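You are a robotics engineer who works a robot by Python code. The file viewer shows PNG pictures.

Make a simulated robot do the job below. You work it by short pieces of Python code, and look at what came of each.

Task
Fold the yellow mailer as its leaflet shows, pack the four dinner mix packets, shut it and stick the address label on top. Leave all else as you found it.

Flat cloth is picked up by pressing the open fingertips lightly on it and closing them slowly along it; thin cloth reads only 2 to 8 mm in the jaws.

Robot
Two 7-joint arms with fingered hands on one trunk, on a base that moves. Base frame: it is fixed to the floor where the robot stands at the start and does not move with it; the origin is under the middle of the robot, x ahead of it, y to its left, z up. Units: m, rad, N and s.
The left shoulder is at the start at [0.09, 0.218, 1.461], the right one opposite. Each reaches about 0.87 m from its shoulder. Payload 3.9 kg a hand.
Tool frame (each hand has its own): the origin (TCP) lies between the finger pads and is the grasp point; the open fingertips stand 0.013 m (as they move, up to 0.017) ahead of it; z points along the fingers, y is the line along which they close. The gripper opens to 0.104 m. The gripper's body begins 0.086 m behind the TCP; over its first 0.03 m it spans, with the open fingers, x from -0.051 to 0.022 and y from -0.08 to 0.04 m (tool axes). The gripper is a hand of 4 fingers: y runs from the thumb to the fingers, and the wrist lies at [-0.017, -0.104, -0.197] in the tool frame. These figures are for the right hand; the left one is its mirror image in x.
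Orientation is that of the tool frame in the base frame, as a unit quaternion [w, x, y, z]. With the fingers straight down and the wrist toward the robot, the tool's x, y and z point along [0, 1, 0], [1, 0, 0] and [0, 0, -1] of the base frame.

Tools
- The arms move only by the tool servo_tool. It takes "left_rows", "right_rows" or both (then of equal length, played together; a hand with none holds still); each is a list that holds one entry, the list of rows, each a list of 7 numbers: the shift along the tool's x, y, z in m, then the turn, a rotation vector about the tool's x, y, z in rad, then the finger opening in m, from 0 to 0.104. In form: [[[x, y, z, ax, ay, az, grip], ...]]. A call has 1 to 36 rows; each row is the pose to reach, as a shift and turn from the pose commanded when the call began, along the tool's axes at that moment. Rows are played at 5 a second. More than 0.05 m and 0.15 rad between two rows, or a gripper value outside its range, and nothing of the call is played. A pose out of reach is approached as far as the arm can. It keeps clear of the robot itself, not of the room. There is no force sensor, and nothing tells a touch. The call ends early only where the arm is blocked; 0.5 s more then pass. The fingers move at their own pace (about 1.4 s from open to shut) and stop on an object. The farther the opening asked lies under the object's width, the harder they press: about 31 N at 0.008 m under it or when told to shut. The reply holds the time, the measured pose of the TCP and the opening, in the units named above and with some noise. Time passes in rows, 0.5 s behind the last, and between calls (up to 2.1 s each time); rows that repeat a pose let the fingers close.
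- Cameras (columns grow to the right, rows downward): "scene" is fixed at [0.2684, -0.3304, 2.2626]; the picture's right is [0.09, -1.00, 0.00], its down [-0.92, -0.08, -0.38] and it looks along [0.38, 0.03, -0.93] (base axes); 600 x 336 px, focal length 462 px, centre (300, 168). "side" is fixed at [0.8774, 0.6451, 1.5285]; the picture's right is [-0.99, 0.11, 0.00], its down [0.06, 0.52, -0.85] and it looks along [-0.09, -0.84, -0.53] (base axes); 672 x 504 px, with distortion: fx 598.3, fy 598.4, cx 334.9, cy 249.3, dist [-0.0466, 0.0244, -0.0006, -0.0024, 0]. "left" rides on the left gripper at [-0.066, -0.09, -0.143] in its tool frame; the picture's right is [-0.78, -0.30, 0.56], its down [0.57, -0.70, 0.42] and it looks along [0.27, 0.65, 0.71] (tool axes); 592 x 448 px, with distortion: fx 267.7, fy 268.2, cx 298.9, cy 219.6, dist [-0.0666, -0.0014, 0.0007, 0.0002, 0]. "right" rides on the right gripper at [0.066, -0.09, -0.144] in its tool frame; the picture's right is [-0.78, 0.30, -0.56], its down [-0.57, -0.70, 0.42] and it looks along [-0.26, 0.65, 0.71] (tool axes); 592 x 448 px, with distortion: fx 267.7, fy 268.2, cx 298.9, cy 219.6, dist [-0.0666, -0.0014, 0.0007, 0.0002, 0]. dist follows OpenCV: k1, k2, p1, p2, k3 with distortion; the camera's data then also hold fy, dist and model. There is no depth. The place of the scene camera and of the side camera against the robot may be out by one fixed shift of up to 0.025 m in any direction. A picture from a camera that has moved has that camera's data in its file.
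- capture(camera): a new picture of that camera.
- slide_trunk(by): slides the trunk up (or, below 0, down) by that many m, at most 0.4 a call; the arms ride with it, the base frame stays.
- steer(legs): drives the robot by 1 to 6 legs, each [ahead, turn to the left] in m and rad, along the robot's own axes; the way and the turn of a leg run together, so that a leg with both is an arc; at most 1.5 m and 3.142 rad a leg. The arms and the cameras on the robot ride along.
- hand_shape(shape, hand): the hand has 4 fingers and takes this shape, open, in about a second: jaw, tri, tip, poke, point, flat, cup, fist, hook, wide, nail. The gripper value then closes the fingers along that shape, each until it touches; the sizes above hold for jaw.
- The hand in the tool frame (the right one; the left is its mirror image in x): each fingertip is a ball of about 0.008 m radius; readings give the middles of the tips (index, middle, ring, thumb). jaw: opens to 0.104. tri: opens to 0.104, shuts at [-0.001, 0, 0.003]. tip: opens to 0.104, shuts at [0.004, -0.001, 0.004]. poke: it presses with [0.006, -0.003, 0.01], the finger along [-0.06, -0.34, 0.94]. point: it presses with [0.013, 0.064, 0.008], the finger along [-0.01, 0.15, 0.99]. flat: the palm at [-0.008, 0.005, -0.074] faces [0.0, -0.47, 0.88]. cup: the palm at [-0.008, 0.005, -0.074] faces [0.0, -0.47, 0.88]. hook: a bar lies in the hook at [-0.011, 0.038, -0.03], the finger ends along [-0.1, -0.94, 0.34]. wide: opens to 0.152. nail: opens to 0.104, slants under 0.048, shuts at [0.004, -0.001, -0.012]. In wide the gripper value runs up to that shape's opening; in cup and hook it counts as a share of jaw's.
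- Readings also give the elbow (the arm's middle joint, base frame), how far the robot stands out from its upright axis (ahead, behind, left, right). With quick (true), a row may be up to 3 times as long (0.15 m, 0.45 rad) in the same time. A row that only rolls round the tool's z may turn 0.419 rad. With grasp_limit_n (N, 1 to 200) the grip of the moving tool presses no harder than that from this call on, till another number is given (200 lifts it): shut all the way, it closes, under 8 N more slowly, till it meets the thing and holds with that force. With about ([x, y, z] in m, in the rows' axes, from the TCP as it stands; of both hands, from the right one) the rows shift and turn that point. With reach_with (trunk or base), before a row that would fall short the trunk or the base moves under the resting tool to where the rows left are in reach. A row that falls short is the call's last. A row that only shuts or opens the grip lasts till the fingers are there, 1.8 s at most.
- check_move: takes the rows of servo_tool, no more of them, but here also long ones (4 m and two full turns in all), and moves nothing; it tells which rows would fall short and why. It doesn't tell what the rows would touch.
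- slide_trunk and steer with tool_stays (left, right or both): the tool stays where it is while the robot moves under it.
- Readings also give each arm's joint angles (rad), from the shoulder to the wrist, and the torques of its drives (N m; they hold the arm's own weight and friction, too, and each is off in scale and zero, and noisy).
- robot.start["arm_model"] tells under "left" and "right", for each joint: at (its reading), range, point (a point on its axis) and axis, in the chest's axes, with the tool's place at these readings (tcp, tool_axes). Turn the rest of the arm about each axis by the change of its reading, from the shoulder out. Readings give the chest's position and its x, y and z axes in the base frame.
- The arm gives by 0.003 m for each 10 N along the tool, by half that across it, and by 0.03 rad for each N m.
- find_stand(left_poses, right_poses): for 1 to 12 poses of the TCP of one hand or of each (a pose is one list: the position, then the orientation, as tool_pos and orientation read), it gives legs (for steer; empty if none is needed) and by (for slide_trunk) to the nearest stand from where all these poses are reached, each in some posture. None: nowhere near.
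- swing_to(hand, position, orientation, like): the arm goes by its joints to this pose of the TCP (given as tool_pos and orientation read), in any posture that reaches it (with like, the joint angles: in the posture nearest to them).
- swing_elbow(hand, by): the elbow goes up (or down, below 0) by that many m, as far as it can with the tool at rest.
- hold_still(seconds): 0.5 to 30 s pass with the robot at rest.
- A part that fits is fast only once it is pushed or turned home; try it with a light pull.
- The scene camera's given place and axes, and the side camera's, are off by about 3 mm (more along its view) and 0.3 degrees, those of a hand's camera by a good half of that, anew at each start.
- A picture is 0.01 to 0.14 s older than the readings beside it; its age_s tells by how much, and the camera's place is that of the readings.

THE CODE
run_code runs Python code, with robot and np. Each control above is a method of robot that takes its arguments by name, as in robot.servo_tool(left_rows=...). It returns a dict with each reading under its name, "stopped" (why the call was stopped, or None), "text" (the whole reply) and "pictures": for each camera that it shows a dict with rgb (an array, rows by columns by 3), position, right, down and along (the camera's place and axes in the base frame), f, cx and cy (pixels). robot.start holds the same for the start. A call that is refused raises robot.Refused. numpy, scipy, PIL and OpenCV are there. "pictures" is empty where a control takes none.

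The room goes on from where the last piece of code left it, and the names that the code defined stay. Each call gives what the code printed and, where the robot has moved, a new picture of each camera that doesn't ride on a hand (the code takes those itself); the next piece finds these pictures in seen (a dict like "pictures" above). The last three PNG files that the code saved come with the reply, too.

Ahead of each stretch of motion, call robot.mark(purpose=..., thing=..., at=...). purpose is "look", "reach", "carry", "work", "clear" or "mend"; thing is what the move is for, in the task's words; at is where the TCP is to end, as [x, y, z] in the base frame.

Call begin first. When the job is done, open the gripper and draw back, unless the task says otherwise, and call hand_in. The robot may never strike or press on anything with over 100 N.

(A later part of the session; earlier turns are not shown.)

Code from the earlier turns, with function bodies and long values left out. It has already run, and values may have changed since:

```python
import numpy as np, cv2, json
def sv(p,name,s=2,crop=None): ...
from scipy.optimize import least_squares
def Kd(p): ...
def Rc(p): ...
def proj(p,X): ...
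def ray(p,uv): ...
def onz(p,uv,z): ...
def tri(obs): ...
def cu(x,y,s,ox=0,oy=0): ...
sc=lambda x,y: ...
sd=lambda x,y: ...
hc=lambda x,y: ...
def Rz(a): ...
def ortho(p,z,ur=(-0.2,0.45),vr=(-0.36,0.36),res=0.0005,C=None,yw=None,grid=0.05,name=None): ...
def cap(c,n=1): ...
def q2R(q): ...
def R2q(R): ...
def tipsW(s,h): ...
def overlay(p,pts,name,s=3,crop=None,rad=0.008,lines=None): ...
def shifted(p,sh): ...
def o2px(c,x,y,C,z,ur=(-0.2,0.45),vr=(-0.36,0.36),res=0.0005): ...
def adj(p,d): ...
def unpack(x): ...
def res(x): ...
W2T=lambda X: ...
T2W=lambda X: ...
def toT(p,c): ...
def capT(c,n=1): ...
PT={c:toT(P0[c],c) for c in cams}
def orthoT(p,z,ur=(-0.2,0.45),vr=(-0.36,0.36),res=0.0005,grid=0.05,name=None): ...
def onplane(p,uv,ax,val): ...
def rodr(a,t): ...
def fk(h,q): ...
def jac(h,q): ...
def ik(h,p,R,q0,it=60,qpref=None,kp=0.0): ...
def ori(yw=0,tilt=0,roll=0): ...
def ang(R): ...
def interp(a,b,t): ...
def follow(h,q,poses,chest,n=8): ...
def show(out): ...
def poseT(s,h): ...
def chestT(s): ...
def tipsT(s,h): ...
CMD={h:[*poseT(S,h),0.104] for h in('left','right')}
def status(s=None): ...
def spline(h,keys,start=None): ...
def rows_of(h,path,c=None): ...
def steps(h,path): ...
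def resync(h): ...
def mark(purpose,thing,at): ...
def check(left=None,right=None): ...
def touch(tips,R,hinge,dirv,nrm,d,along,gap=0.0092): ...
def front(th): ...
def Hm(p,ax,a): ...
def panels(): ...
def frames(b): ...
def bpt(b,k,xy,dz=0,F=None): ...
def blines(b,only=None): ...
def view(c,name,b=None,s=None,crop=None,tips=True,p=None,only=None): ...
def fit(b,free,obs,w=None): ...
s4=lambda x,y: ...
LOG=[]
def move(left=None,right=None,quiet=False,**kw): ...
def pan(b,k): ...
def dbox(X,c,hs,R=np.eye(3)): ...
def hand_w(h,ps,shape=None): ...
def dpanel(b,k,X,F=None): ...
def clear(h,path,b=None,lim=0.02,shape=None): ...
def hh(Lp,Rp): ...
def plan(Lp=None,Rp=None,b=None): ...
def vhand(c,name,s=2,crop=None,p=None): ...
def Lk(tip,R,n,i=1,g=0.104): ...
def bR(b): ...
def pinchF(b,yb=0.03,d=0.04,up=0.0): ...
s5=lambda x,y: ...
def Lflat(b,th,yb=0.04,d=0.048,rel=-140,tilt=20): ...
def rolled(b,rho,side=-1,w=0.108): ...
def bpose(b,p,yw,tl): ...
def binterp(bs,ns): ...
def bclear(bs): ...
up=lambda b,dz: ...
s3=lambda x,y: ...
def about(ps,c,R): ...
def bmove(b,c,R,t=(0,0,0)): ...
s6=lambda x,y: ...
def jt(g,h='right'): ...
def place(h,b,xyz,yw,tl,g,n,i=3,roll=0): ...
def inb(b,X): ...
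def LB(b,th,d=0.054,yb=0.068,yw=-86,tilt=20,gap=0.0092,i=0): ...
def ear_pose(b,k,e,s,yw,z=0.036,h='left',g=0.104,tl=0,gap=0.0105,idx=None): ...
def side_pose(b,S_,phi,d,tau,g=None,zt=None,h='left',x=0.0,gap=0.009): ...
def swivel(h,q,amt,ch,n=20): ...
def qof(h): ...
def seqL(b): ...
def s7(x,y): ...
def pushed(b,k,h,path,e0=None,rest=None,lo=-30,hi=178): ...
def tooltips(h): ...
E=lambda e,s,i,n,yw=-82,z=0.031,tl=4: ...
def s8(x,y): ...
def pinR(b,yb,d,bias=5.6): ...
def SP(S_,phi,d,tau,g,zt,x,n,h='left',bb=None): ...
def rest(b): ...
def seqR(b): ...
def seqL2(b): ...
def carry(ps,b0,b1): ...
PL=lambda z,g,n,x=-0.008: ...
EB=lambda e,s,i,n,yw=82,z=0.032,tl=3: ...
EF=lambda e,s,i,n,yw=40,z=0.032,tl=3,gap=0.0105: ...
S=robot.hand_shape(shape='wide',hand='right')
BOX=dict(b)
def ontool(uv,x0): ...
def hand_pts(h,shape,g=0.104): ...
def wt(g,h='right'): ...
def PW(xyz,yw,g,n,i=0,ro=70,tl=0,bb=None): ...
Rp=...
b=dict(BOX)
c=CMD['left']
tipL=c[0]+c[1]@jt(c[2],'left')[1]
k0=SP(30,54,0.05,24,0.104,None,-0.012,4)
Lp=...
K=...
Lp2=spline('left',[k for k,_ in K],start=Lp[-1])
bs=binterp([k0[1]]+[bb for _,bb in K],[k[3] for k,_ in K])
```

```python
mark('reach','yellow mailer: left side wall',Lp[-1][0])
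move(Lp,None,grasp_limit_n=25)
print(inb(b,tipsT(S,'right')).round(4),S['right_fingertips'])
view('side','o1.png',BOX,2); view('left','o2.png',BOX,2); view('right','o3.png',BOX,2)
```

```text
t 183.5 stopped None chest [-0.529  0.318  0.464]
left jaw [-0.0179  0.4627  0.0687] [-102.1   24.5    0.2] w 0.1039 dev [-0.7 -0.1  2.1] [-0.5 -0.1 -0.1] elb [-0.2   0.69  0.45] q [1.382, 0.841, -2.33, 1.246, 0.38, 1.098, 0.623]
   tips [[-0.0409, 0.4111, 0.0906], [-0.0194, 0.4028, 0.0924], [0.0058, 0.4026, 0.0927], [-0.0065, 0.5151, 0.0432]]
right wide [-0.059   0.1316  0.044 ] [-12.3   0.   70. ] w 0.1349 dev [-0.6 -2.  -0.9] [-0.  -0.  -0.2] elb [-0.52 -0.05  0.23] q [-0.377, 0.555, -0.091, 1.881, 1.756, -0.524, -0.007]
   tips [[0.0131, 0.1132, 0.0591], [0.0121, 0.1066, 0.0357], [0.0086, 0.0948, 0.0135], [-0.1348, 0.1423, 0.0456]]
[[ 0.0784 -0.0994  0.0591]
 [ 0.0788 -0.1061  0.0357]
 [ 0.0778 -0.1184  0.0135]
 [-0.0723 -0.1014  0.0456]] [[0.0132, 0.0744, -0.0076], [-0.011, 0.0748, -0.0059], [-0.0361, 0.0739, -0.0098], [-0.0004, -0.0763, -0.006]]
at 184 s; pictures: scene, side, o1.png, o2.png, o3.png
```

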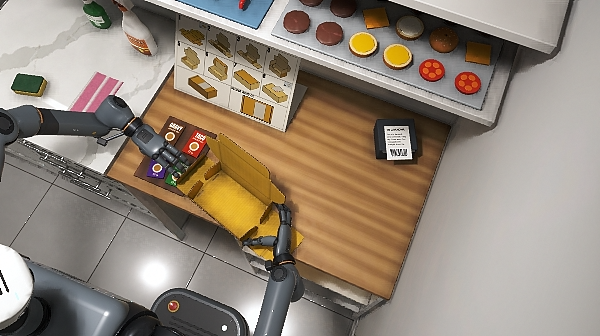

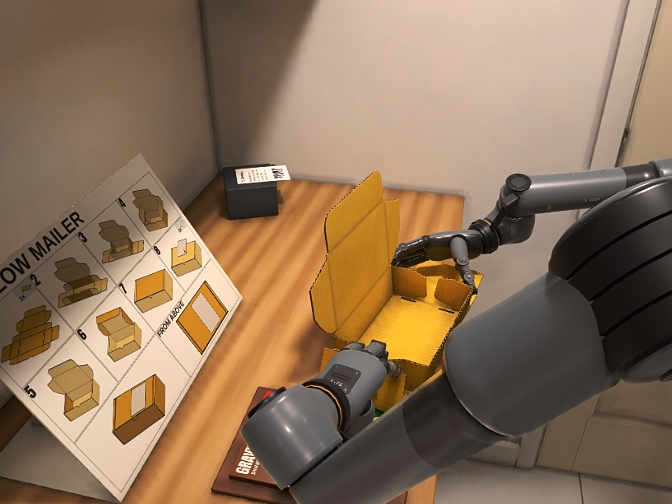

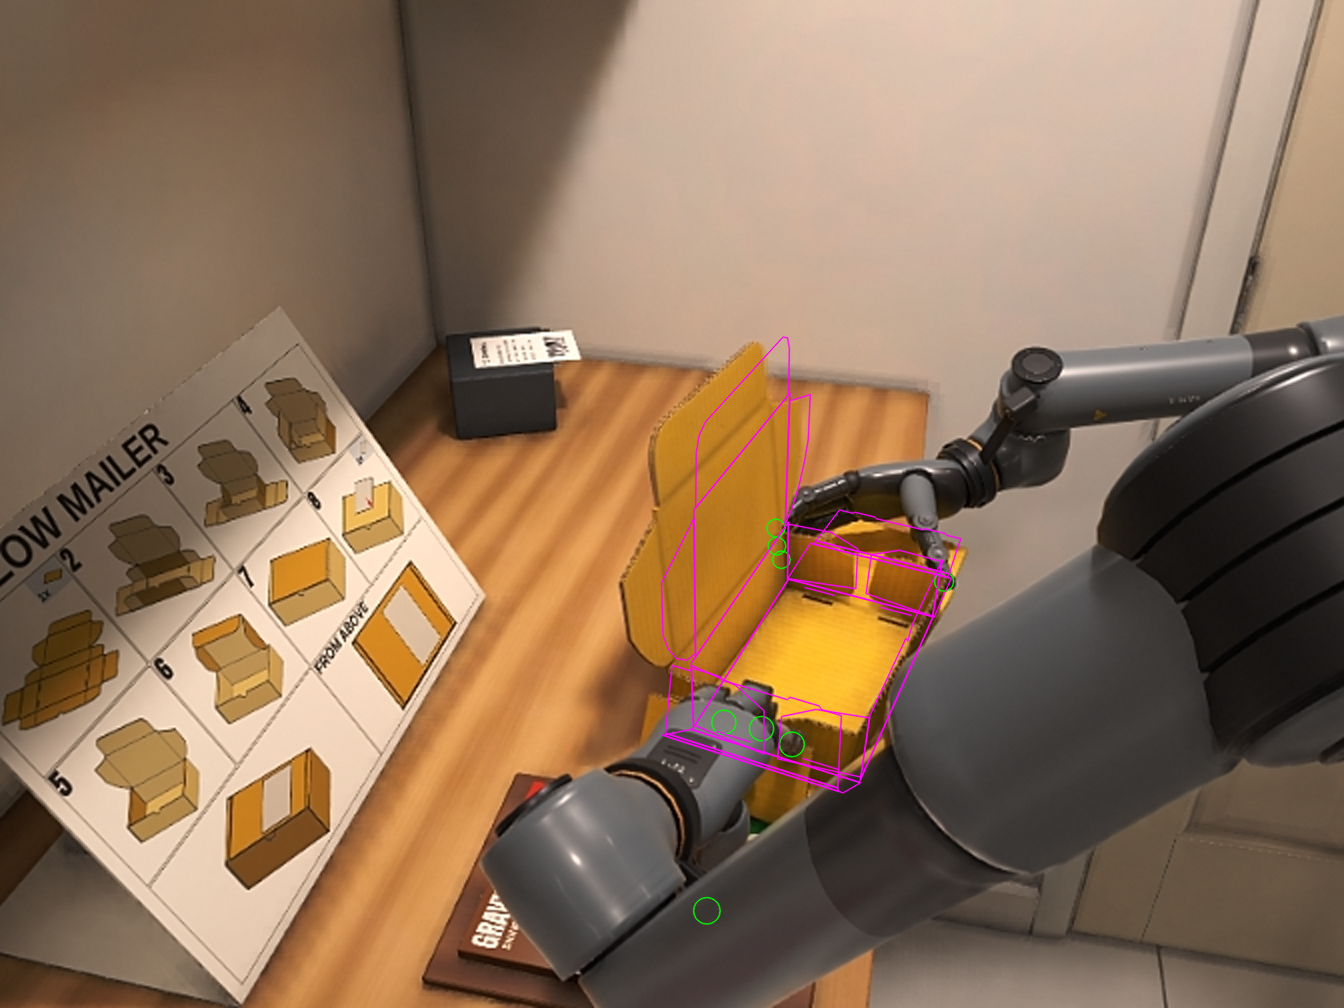

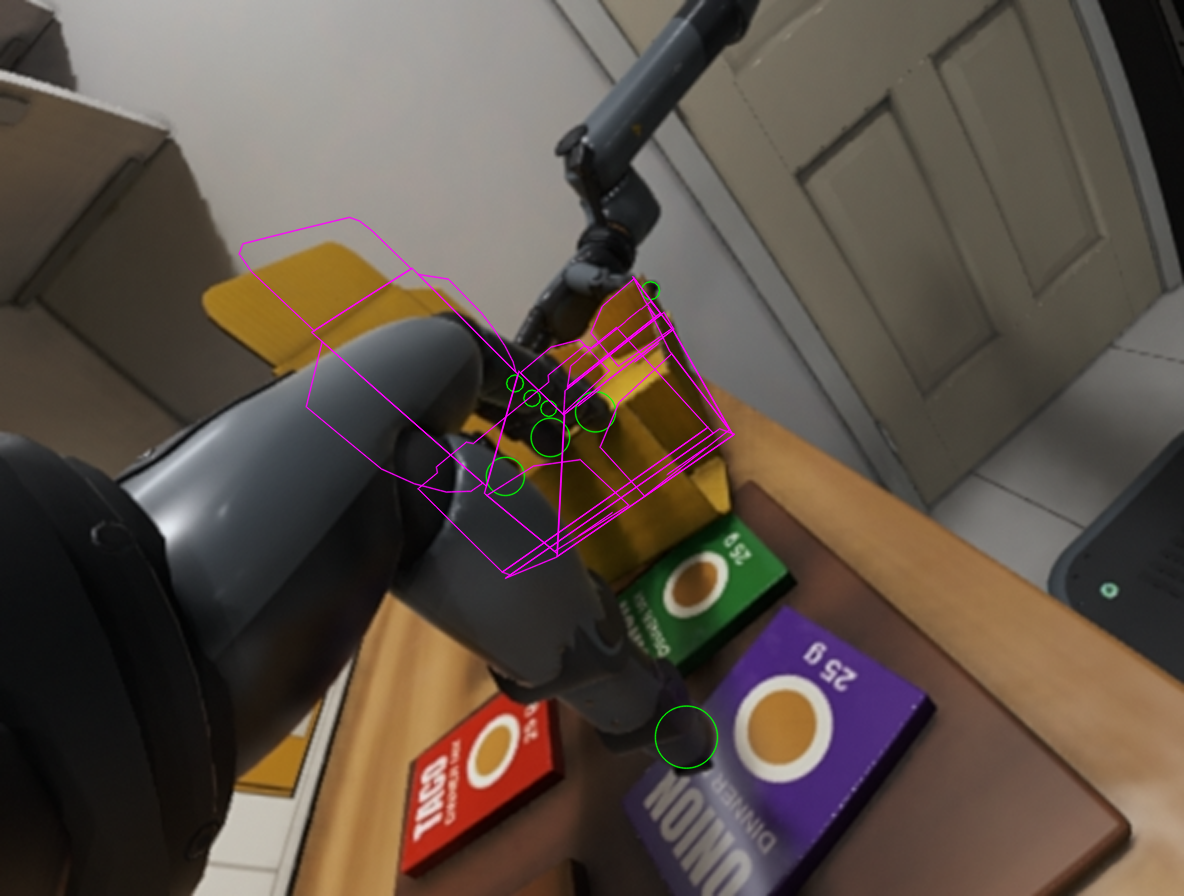

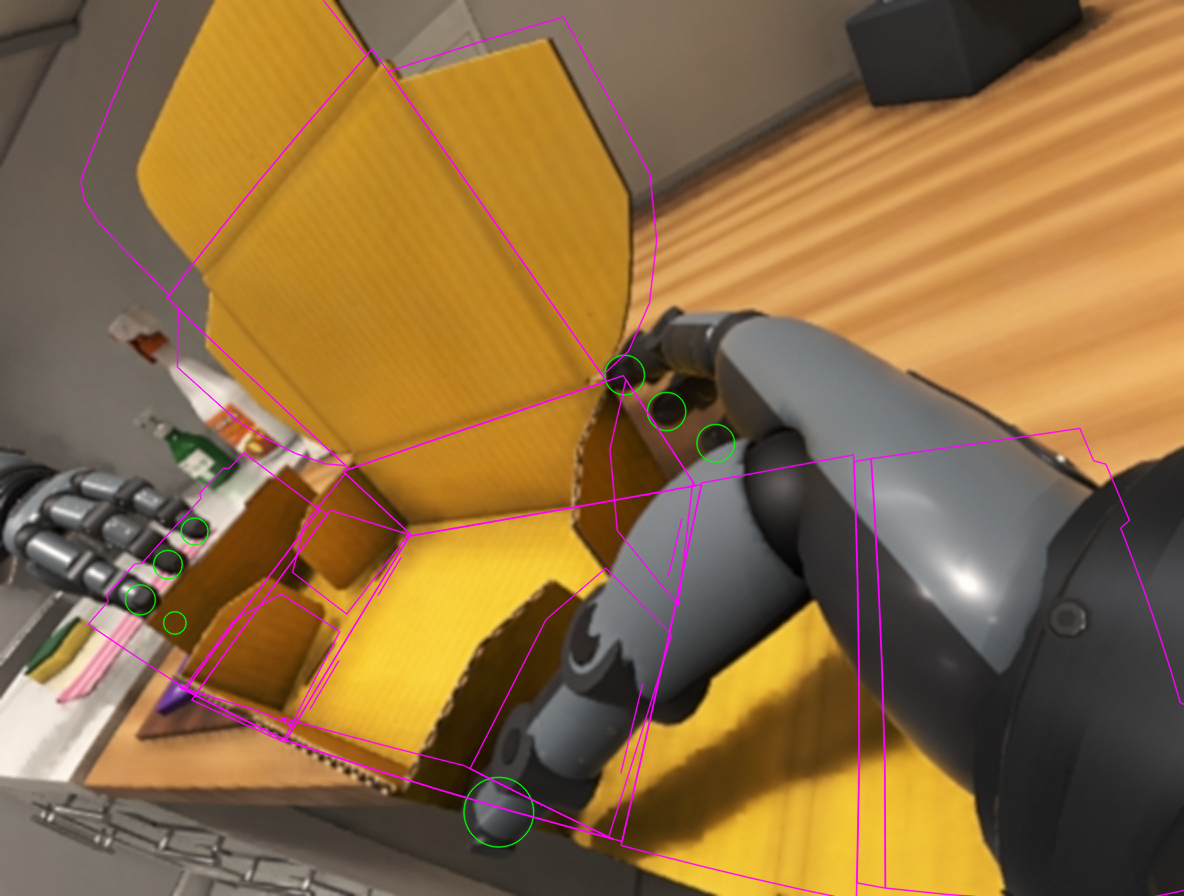

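```python
sv(capT('left',4),'o1.png',5,(240,160,420,340)); sv(capT('scene',4),'o2.png',6,(130,110,330,280)); sv(capT('right',4),'o3.png',5,(20,190,240,400))
print(tooltips('left').round(1),S['left_joint torques'])
```

```text
[[ 0.3 -0.7 -1.1]
 [-0.   3.4 -1.1]
 [ 0.7 -1.1  0.6]
 [ 0.2  0.6  0. ]] [16.82, 4.06, 4.14, -2.93, 0.19, 0.07, -0.06]
at 184 s; pictures: o1.png, o2.png, o3.png
```

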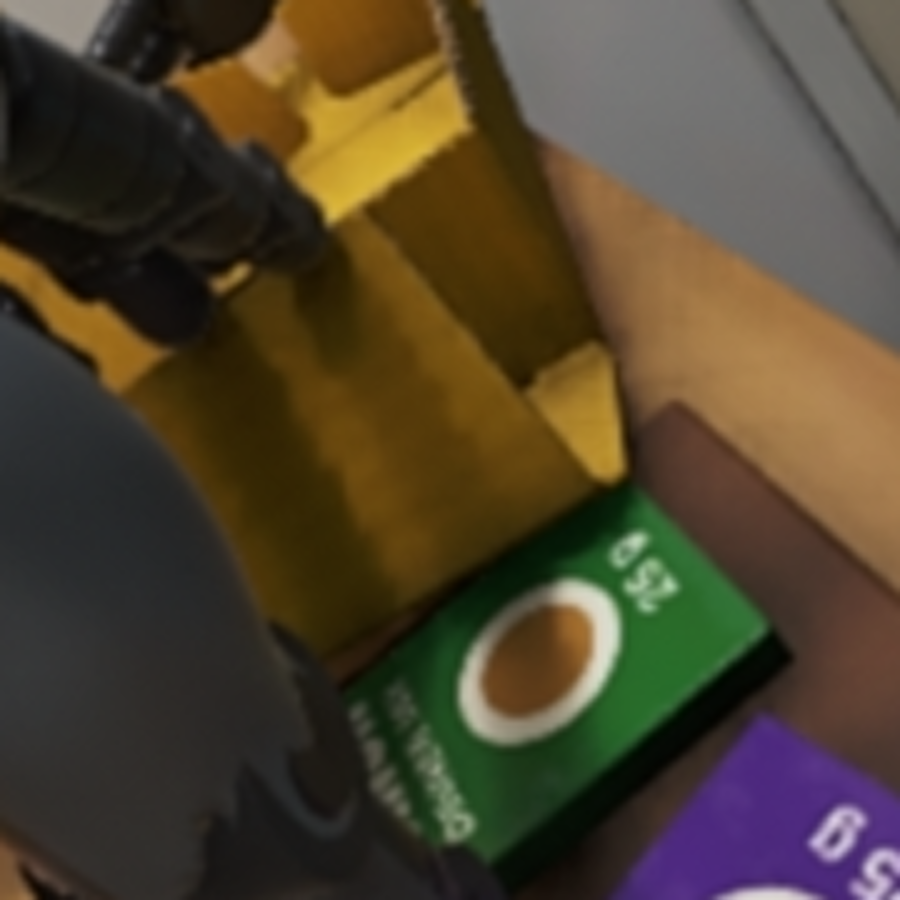

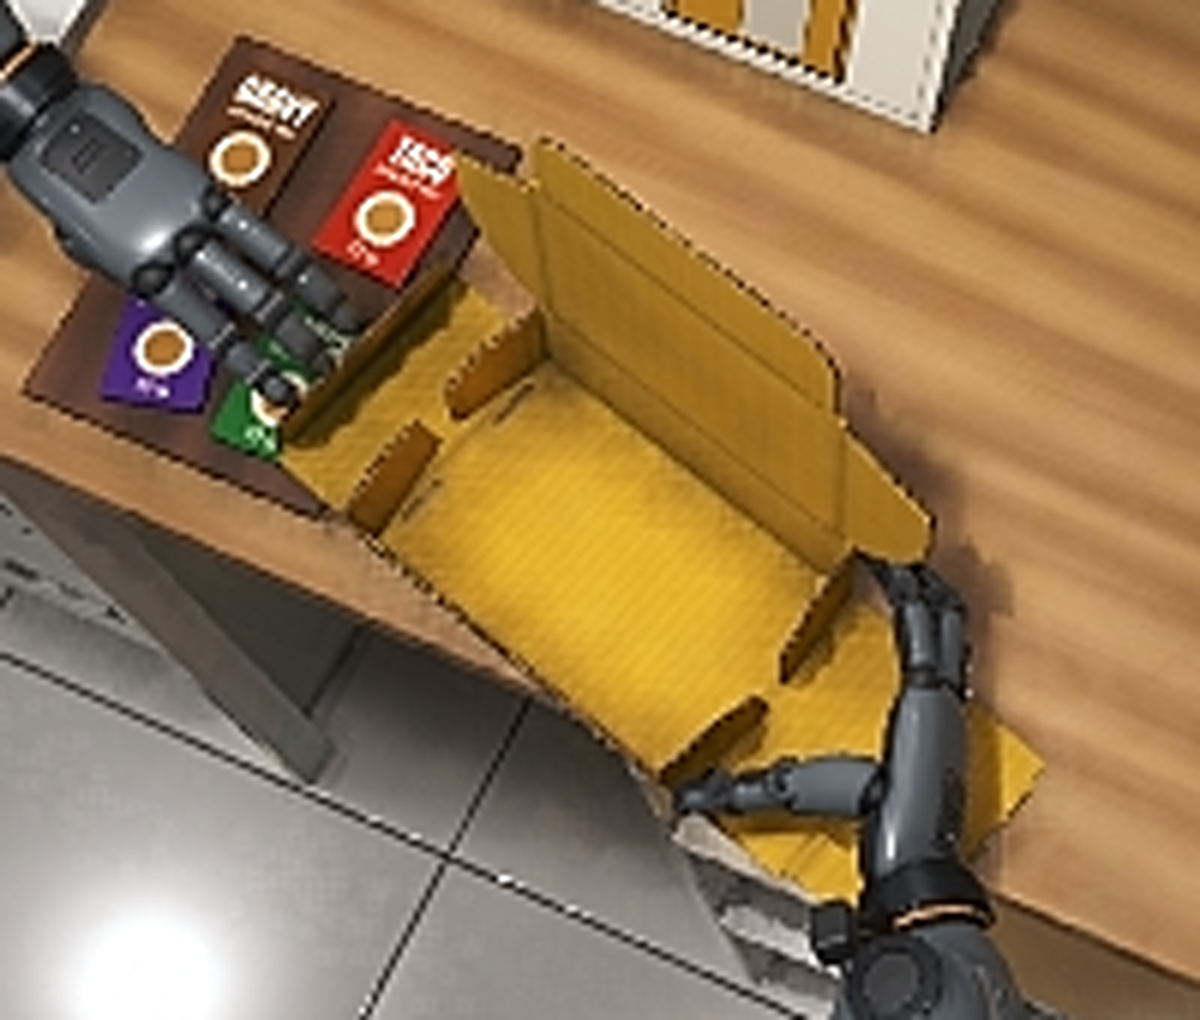

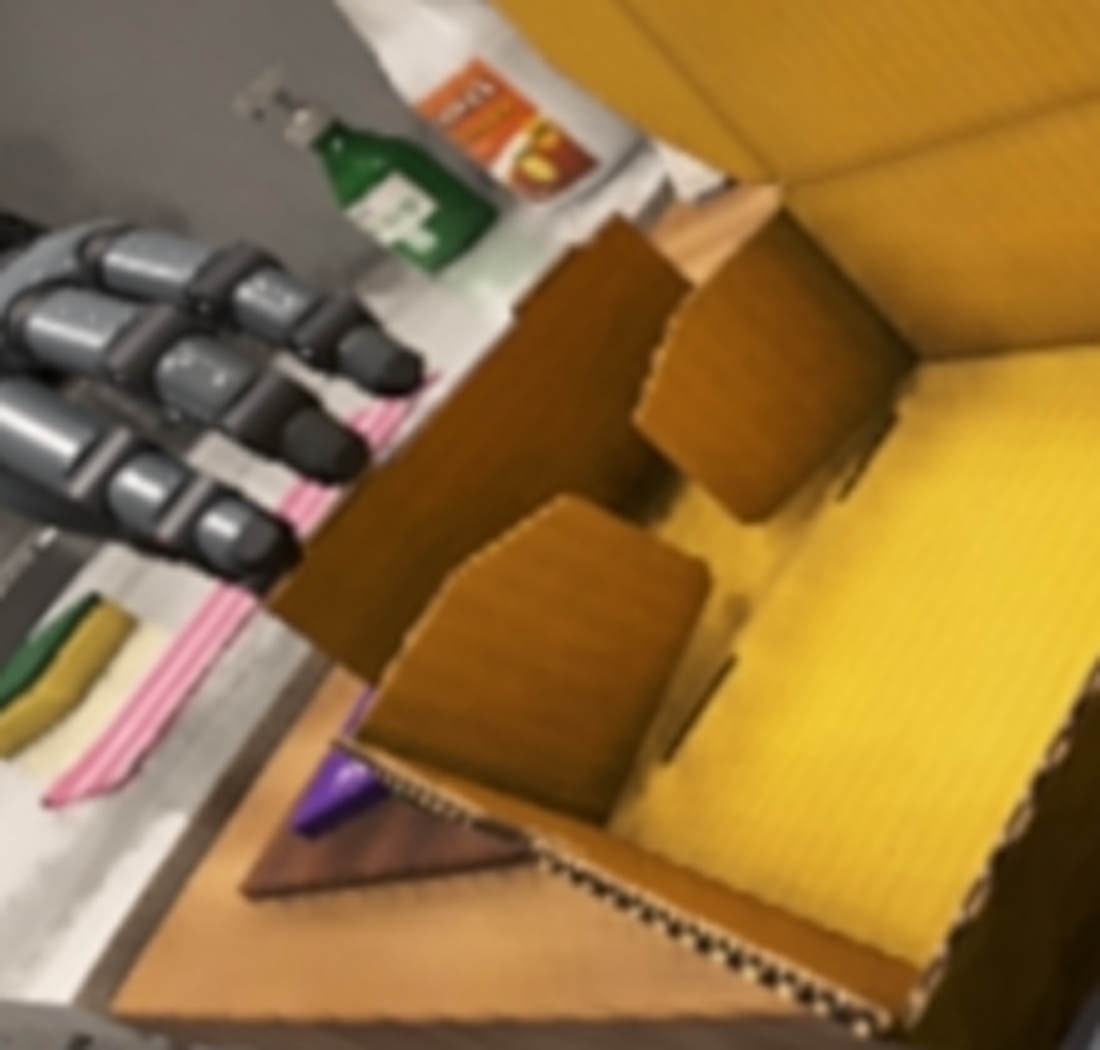

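```python
def s9(x,y): return cu(x,y,6,130,110)
def r5(x,y): return cu(x,y,5,20,190)
PT['right']=capT('right',2)
fit(BOX,['x','y','yaw','B','F'],[('scene','IR',(0.0605,-0.2385),s9(1043,768)),('scene','base',(0.0665,0.105),s9(549,358)),('scene','base',(-0.035,0.102),s9(421,503)),('scene','base',(0.035,0.102),s9(514,402)),('right','base',(0.0665,0.105),r5(918,358)),('right','base',(-0.035,0.102),r5(702,709)),('right','base',(0.035,0.102),r5(868,456)),
 ('side','base',(0.035,-0.102),hc(818,600)),('side','base',(-0.035,-0.102),hc(893,620)),('side','IR',(-0.0605,-0.2385),hc(967,549)),('side','lid',(0.258,0.097),hc(655,508)),('side','lid',(0.258,-0.097),hc(770,401)),('right','lid',(0.258,-0.097),hc(384,62)),('right','lid',(0.258,0.097),hc(205,277)),('right','F',(-0.129,0.105),r5(336,740)),('right','F',(-0.129,-0.105),hc(398,792))])
fit(BOX,['SL','IL','eFR','eBR','eFL','eBL'],[('right','IL',(-0.0605,0.2385),r5(264,606)),('right','IL',(0.0605,0.2385),r5(616,212)),('left','SL',(-0.0675,0.171),cu(625,480,5,240,160)),('left','IL',(-0.0605,0.2385),cu(365,208,5,240,160)),('right','eFR',(-0.111,-0.167),hc(553,582)),('right','eBR',(0.111,-0.167),hc(574,525)),('right','eFL',(-0.111,0.167),r5(565,494)),('right','eBL',(0.111,0.167),r5(636,418))])
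view('side','o1.png',BOX,2); view('scene','o2.png',BOX,6,(130,110,330,280)); view('right','o3.png',BOX,2)
```

```text
{'x': -0.0365, 'y': 0.2399, 'yaw': -15.4, 'B': 82.5, 'F': 83.2} res [0.8 0.8 0.8 0.6 1.8 0.6 0.5 0.4 1.2 1.  0.8 2.8 0.8 1.9 0.3 0.9]
{'SL': 15.1, 'IL': 64.0, 'eFR': 81.7, 'eBR': 83.4, 'eFL': 79.8, 'eBL': 85.5} res [2.2 0.8 1.6 2.3 0.8 1.1 1.3 0.1]
at 184 s; pictures: o1.png, o2.png, o3.png
```

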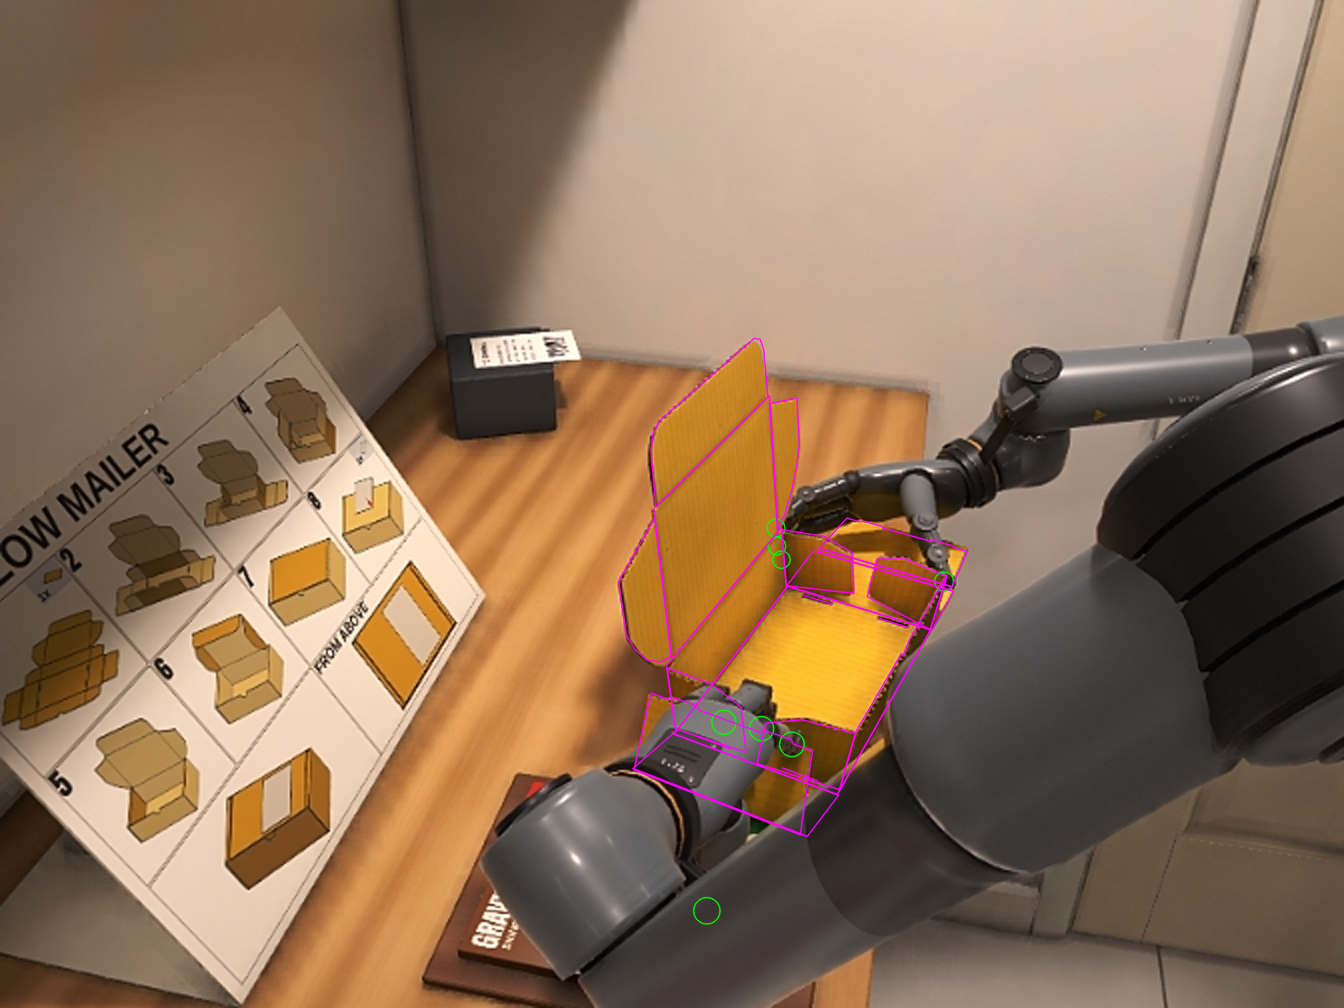

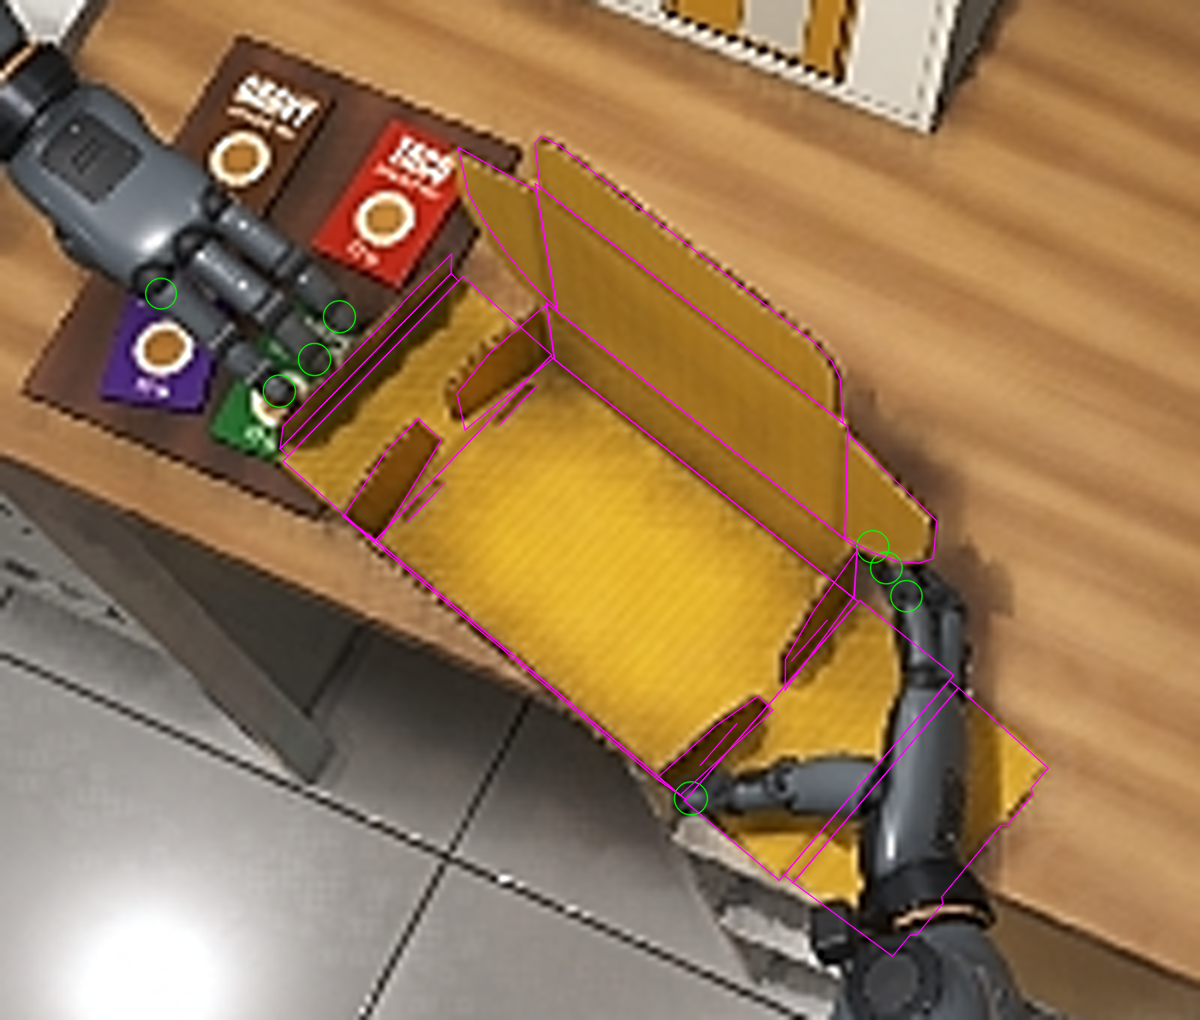

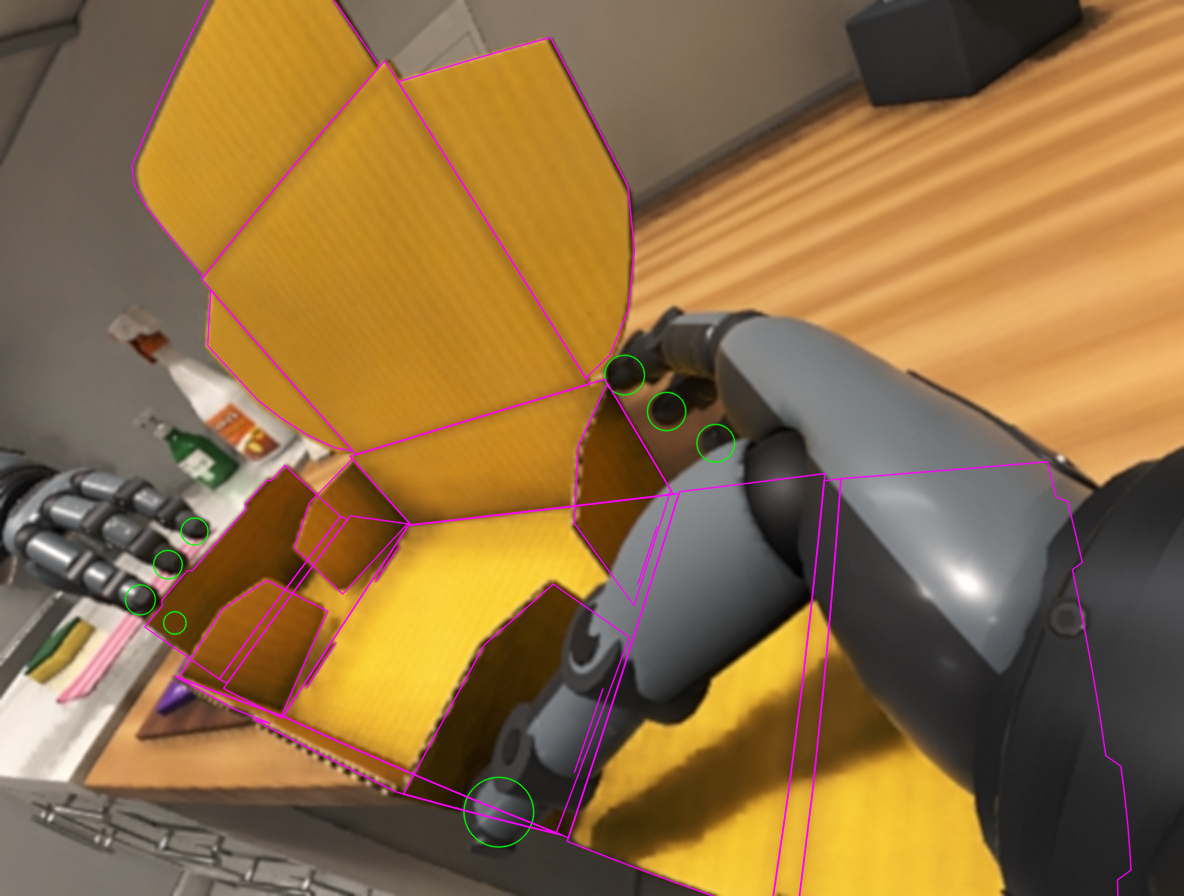

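```python
def PW2(idx,th,n,ro=80,bb=None):
    bb=bb or b; idx=np.array(idx,float); th=np.array(th,float)
    def r(x): T=wt(x[2])@ori(x[0],x[1],ro).T; return T[0]-T[3]-(idx-th)
    s=least_squares(r,[0,-10,0.125],x_scale=[1,1,0.002],bounds=([-60,-60,0.03],[60,60,0.152])); yw,tl,g=s.x
    return PW(idx,yw,g,n,0,ro,tl,bb)
b=dict(BOX,SL=30,IL=32)
k1=PW2((0.09,-0.118,0.060),(-0.058,-0.12,0.082),5); k2=PW2((0.089,-0.095,0.058),(-0.058,-0.098,0.078),3); k3=PW2((0.087,-0.095,0.058),(-0.057,-0.098,0.070),2); k4=PW2((0.075,-0.095,0.056),(-0.046,-0.098,0.064),4)
for k in (k1,k2,k3,k4): print(ang(k[1]),round(k[2],4),np.array([inb(b,k[0]+k[1]@t) for t in wt(k[2])]).round(3).tolist())
c=CMD['right']
Rp=spline('right',[(c[0]+bR(b)@np.array([0.003,-0.008,0.003]),None,None,2),k1,k2,k3,k4])
Lp=spline('left',[place('left',b,(-0.015,0.19,0.122),-90,22,0.104,4,1),place('left',b,(-0.012,0.205,0.108),-90,22,0.104,3,1)])
plan(Lp,Rp[:7],b); clear('right',Rp[7:10],b); clear('right',Rp[11:12],b); clear('right',Rp[-1:],dict(b,F=89,B=89))
print(pushed(b,'B','right',Rp)); print(pushed(b,'F','right',Rp))
```

```text
[-16.3 -13.6  80. ] 0.133 [[0.09, -0.118, 0.06], [0.083, -0.12, 0.036], [0.076, -0.128, 0.013], [-0.058, -0.12, 0.082]]
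[-15.9 -12.9  80. ] 0.1318 [[0.089, -0.095, 0.058], [0.082, -0.098, 0.034], [0.076, -0.105, 0.011], [-0.058, -0.098, 0.078]]
[-15.9 -10.   80. ] 0.1279 [[0.087, -0.095, 0.058], [0.082, -0.098, 0.034], [0.077, -0.105, 0.011], [-0.057, -0.098, 0.07]]
[-16.3  -9.2  80. ] 0.1047 [[0.075, -0.095, 0.056], [0.071, -0.099, 0.034], [0.067, -0.107, 0.011], [-0.046, -0.098, 0.064]]
left n 7 steps [0.016 0.024]
  err 0.000 ymin 0.59 marg 0.18
  q [ 1.41  0.8  -2.38  1.05  0.34  1.27  0.68] err 0.000 elb [-0.2   0.68  0.46] wr [0.07 0.66 0.23] ymin 0.59 marg 0.18 j3
right n 7 steps [0.005 0.091]
  err 0.000 ymin -0.07 marg 0.60
  q [-0.38  0.61 -0.11  1.91  1.77 -0.48  0.33] err 0.000 elb [-0.53 -0.07  0.23] wr [-0.2  -0.03  0.1 ] ymin -0.07 marg 0.60 j4
every row is in reach
left 
  left near: IL -8mm(itip@0)
  right near: table 5mm(rtip@6), base 15mm(rtip@6), F 11mm(ttip@0), B 1mm(itip@0), lid 6mm(itip@0), eFR 9mm(ttip@0), eBR 1mm(itip@0), SR 4mm(rtip@6), rR 11mm(rpip@6), IR 12mm(rpip@6), wR 3mm(itip@0)
  hand-hand (np.float64(0.278), 'rtip', 'itip', 0)
  right near: table 3mm(rtip@2), base 3mm(rtip@2), F 12mm(ttip@2), B -1mm(rtip@2), lid 6mm(itip@2), eFR 6mm(td@2), eBR -1mm(rtip@2), SR 3mm(rtip@2), rR 12mm(rpip@0), IR 15mm(rpip@0), wR 5mm(id@2)
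  right near: table 3mm(rtip@0), base 4mm(rtip@0), F 9mm(ttip@0), B -0mm(rtip@0), lid 4mm(itip@0), eFR -1mm(td@0), eBR -0mm(rtip@0), SR 3mm(rtip@0), rR 17mm(rp@0), IR 18mm(rmcp@0), wR 4mm(id@0)
  right near: table 3mm(rtip@0), base -0mm(rtip@0), F 12mm(ttip@0), B -7mm(rtip@0), lid 2mm(itip@0), eFR 0mm(td@0), eBR -7mm(rtip@0), SR -0mm(rtip@0), rR 13mm(rp@0), IR 15mm(rp@0), wR 5mm(itip@0)
[(83, 'itip'), (83, 'itip'), (83, 'itip'), (83, 'itip'), (83, 'itip'), (83, 'mtip'), (83, 'mtip'), (83, 'mtip'), (83, 'rtip'), (91, 'rtip'), (87, 'rtip'), (86, 'rtip'), (99, 'rtip'), (126, 'rtip'), (162, 'rtip'), (179, 'rtip')]
[(83, 'ttip'), (83, 'ttip'), (83, 'ttip'), (83, 'ttip'), (83, 'ttip'), (83, 'ttip'), (83, 'ttip'), (83, 'ttip'), (83, 'ttip'), (83, 'ttip'), (83, 'ttip'), (83, 'ttip'), (83, 'ttip'), (83, 'ttip'), (83, 'ttip'), (83, 'ttip')]
at 184 s; pictures: scene, side
```

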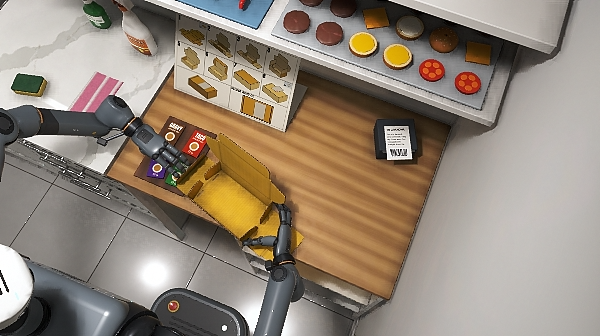

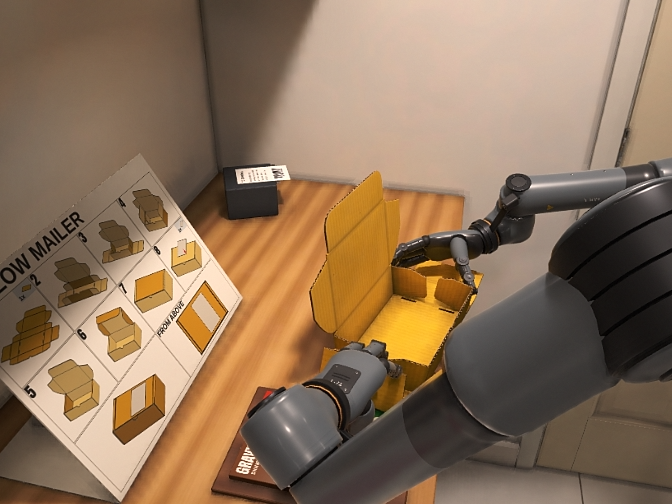

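```python
k1=PW2((0.092,-0.118,0.060),(-0.054,-0.12,0.082),5,68)
Rp=spline('right',[(c[0]+bR(b)@np.array([0.003,-0.008,0.003]),None,None,2),k1])
print(ang(k1[1]),k1[2]); plan(Lp,Rp,b)
mark('mend','yellow mailer: front and back walls',Rp[-1][0])
move(Lp,Rp)
BOX=dict(b); print(inb(b,tipsT(S,'right')).round(4),S['right_fingertips'])
view('side','o1.png',BOX,2); view('scene','o2.png',BOX,6,(130,110,330,280)); view('right','o3.png',BOX,2)
```

```text
[-17.4 -13.3  68. ] 0.13104796670160795
left n 7 steps [0.016 0.024]
  err 0.000 ymin 0.59 marg 0.18
  q [ 1.41  0.8  -2.38  1.05  0.34  1.27  0.68] err 0.000 elb [-0.2   0.68  0.46] wr [0.07 0.66 0.23] ymin 0.59 marg 0.18 j3
right n 7 steps [0.005 0.074]
  err 0.000 ymin -0.09 marg 0.50
  q [-0.37  0.74 -0.22  2.01  1.28 -0.4   0.76] err 0.000 elb [-0.52 -0.09  0.25] wr [-0.19 -0.03  0.14] ymin -0.09 marg 0.50 j4
every row is in reach
left 
  left near: IL -8mm(itip@0)
  right near: table 7mm(rtip@0), base 19mm(rtip@0), F 11mm(ttip@0), B 1mm(itip@0), lid 6mm(itip@0), eFR 9mm(ttip@4), eBR 1mm(itip@0), SR 9mm(rtip@6), rR 18mm(rpip@0), IR 20mm(rpip@0), wR 3mm(itip@0)
  hand-hand (np.float64(0.278), 'rtip', 'itip', 0)
t 186.7 stopped None chest [-0.529  0.318  0.463]
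left jaw [0.0105 0.4983 0.0901] [-1.054e+02  2.180e+01  1.000e-01] w 0.1036 dev [-0.4 -0.4  0.9] [ 0.2 -0.1  0. ] elb [-0.21  0.7   0.43] q [1.297, 0.859, -2.14, 1.021, 0.117, 1.262, 0.784]
   tips [[-0.0157, 0.4473, 0.1094], [0.0054, 0.4404, 0.1089], [0.0304, 0.4359, 0.1115], [0.0253, 0.5511, 0.0671]]
right wide [-0.0508  0.1237  0.0612] [-17.3 -13.6  68. ] w 0.1308 dev [-0.4 -0.4 -1.1] [0.1 0.2 0. ] elb [-0.52 -0.09  0.26] q [-0.377, 0.74, -0.218, 2.019, 1.274, -0.403, 0.77]
   tips [[0.0197, 0.102, 0.059], [0.0141, 0.0938, 0.0364], [0.0042, 0.0839, 0.0139], [-0.1172, 0.1407, 0.0801]]
[[ 0.0907 -0.1181  0.059 ]
 [ 0.0875 -0.1274  0.0364]
 [ 0.0807 -0.1396  0.0139]
 [-0.0515 -0.1171  0.0801]] [[0.0142, 0.0722, -0.0054], [-0.0104, 0.0747, -0.0057], [-0.0367, 0.0737, -0.0084], [0.0009, -0.071, -0.0041]]
at 187 s; pictures: scene, side, o1.png, o2.png, o3.png
```

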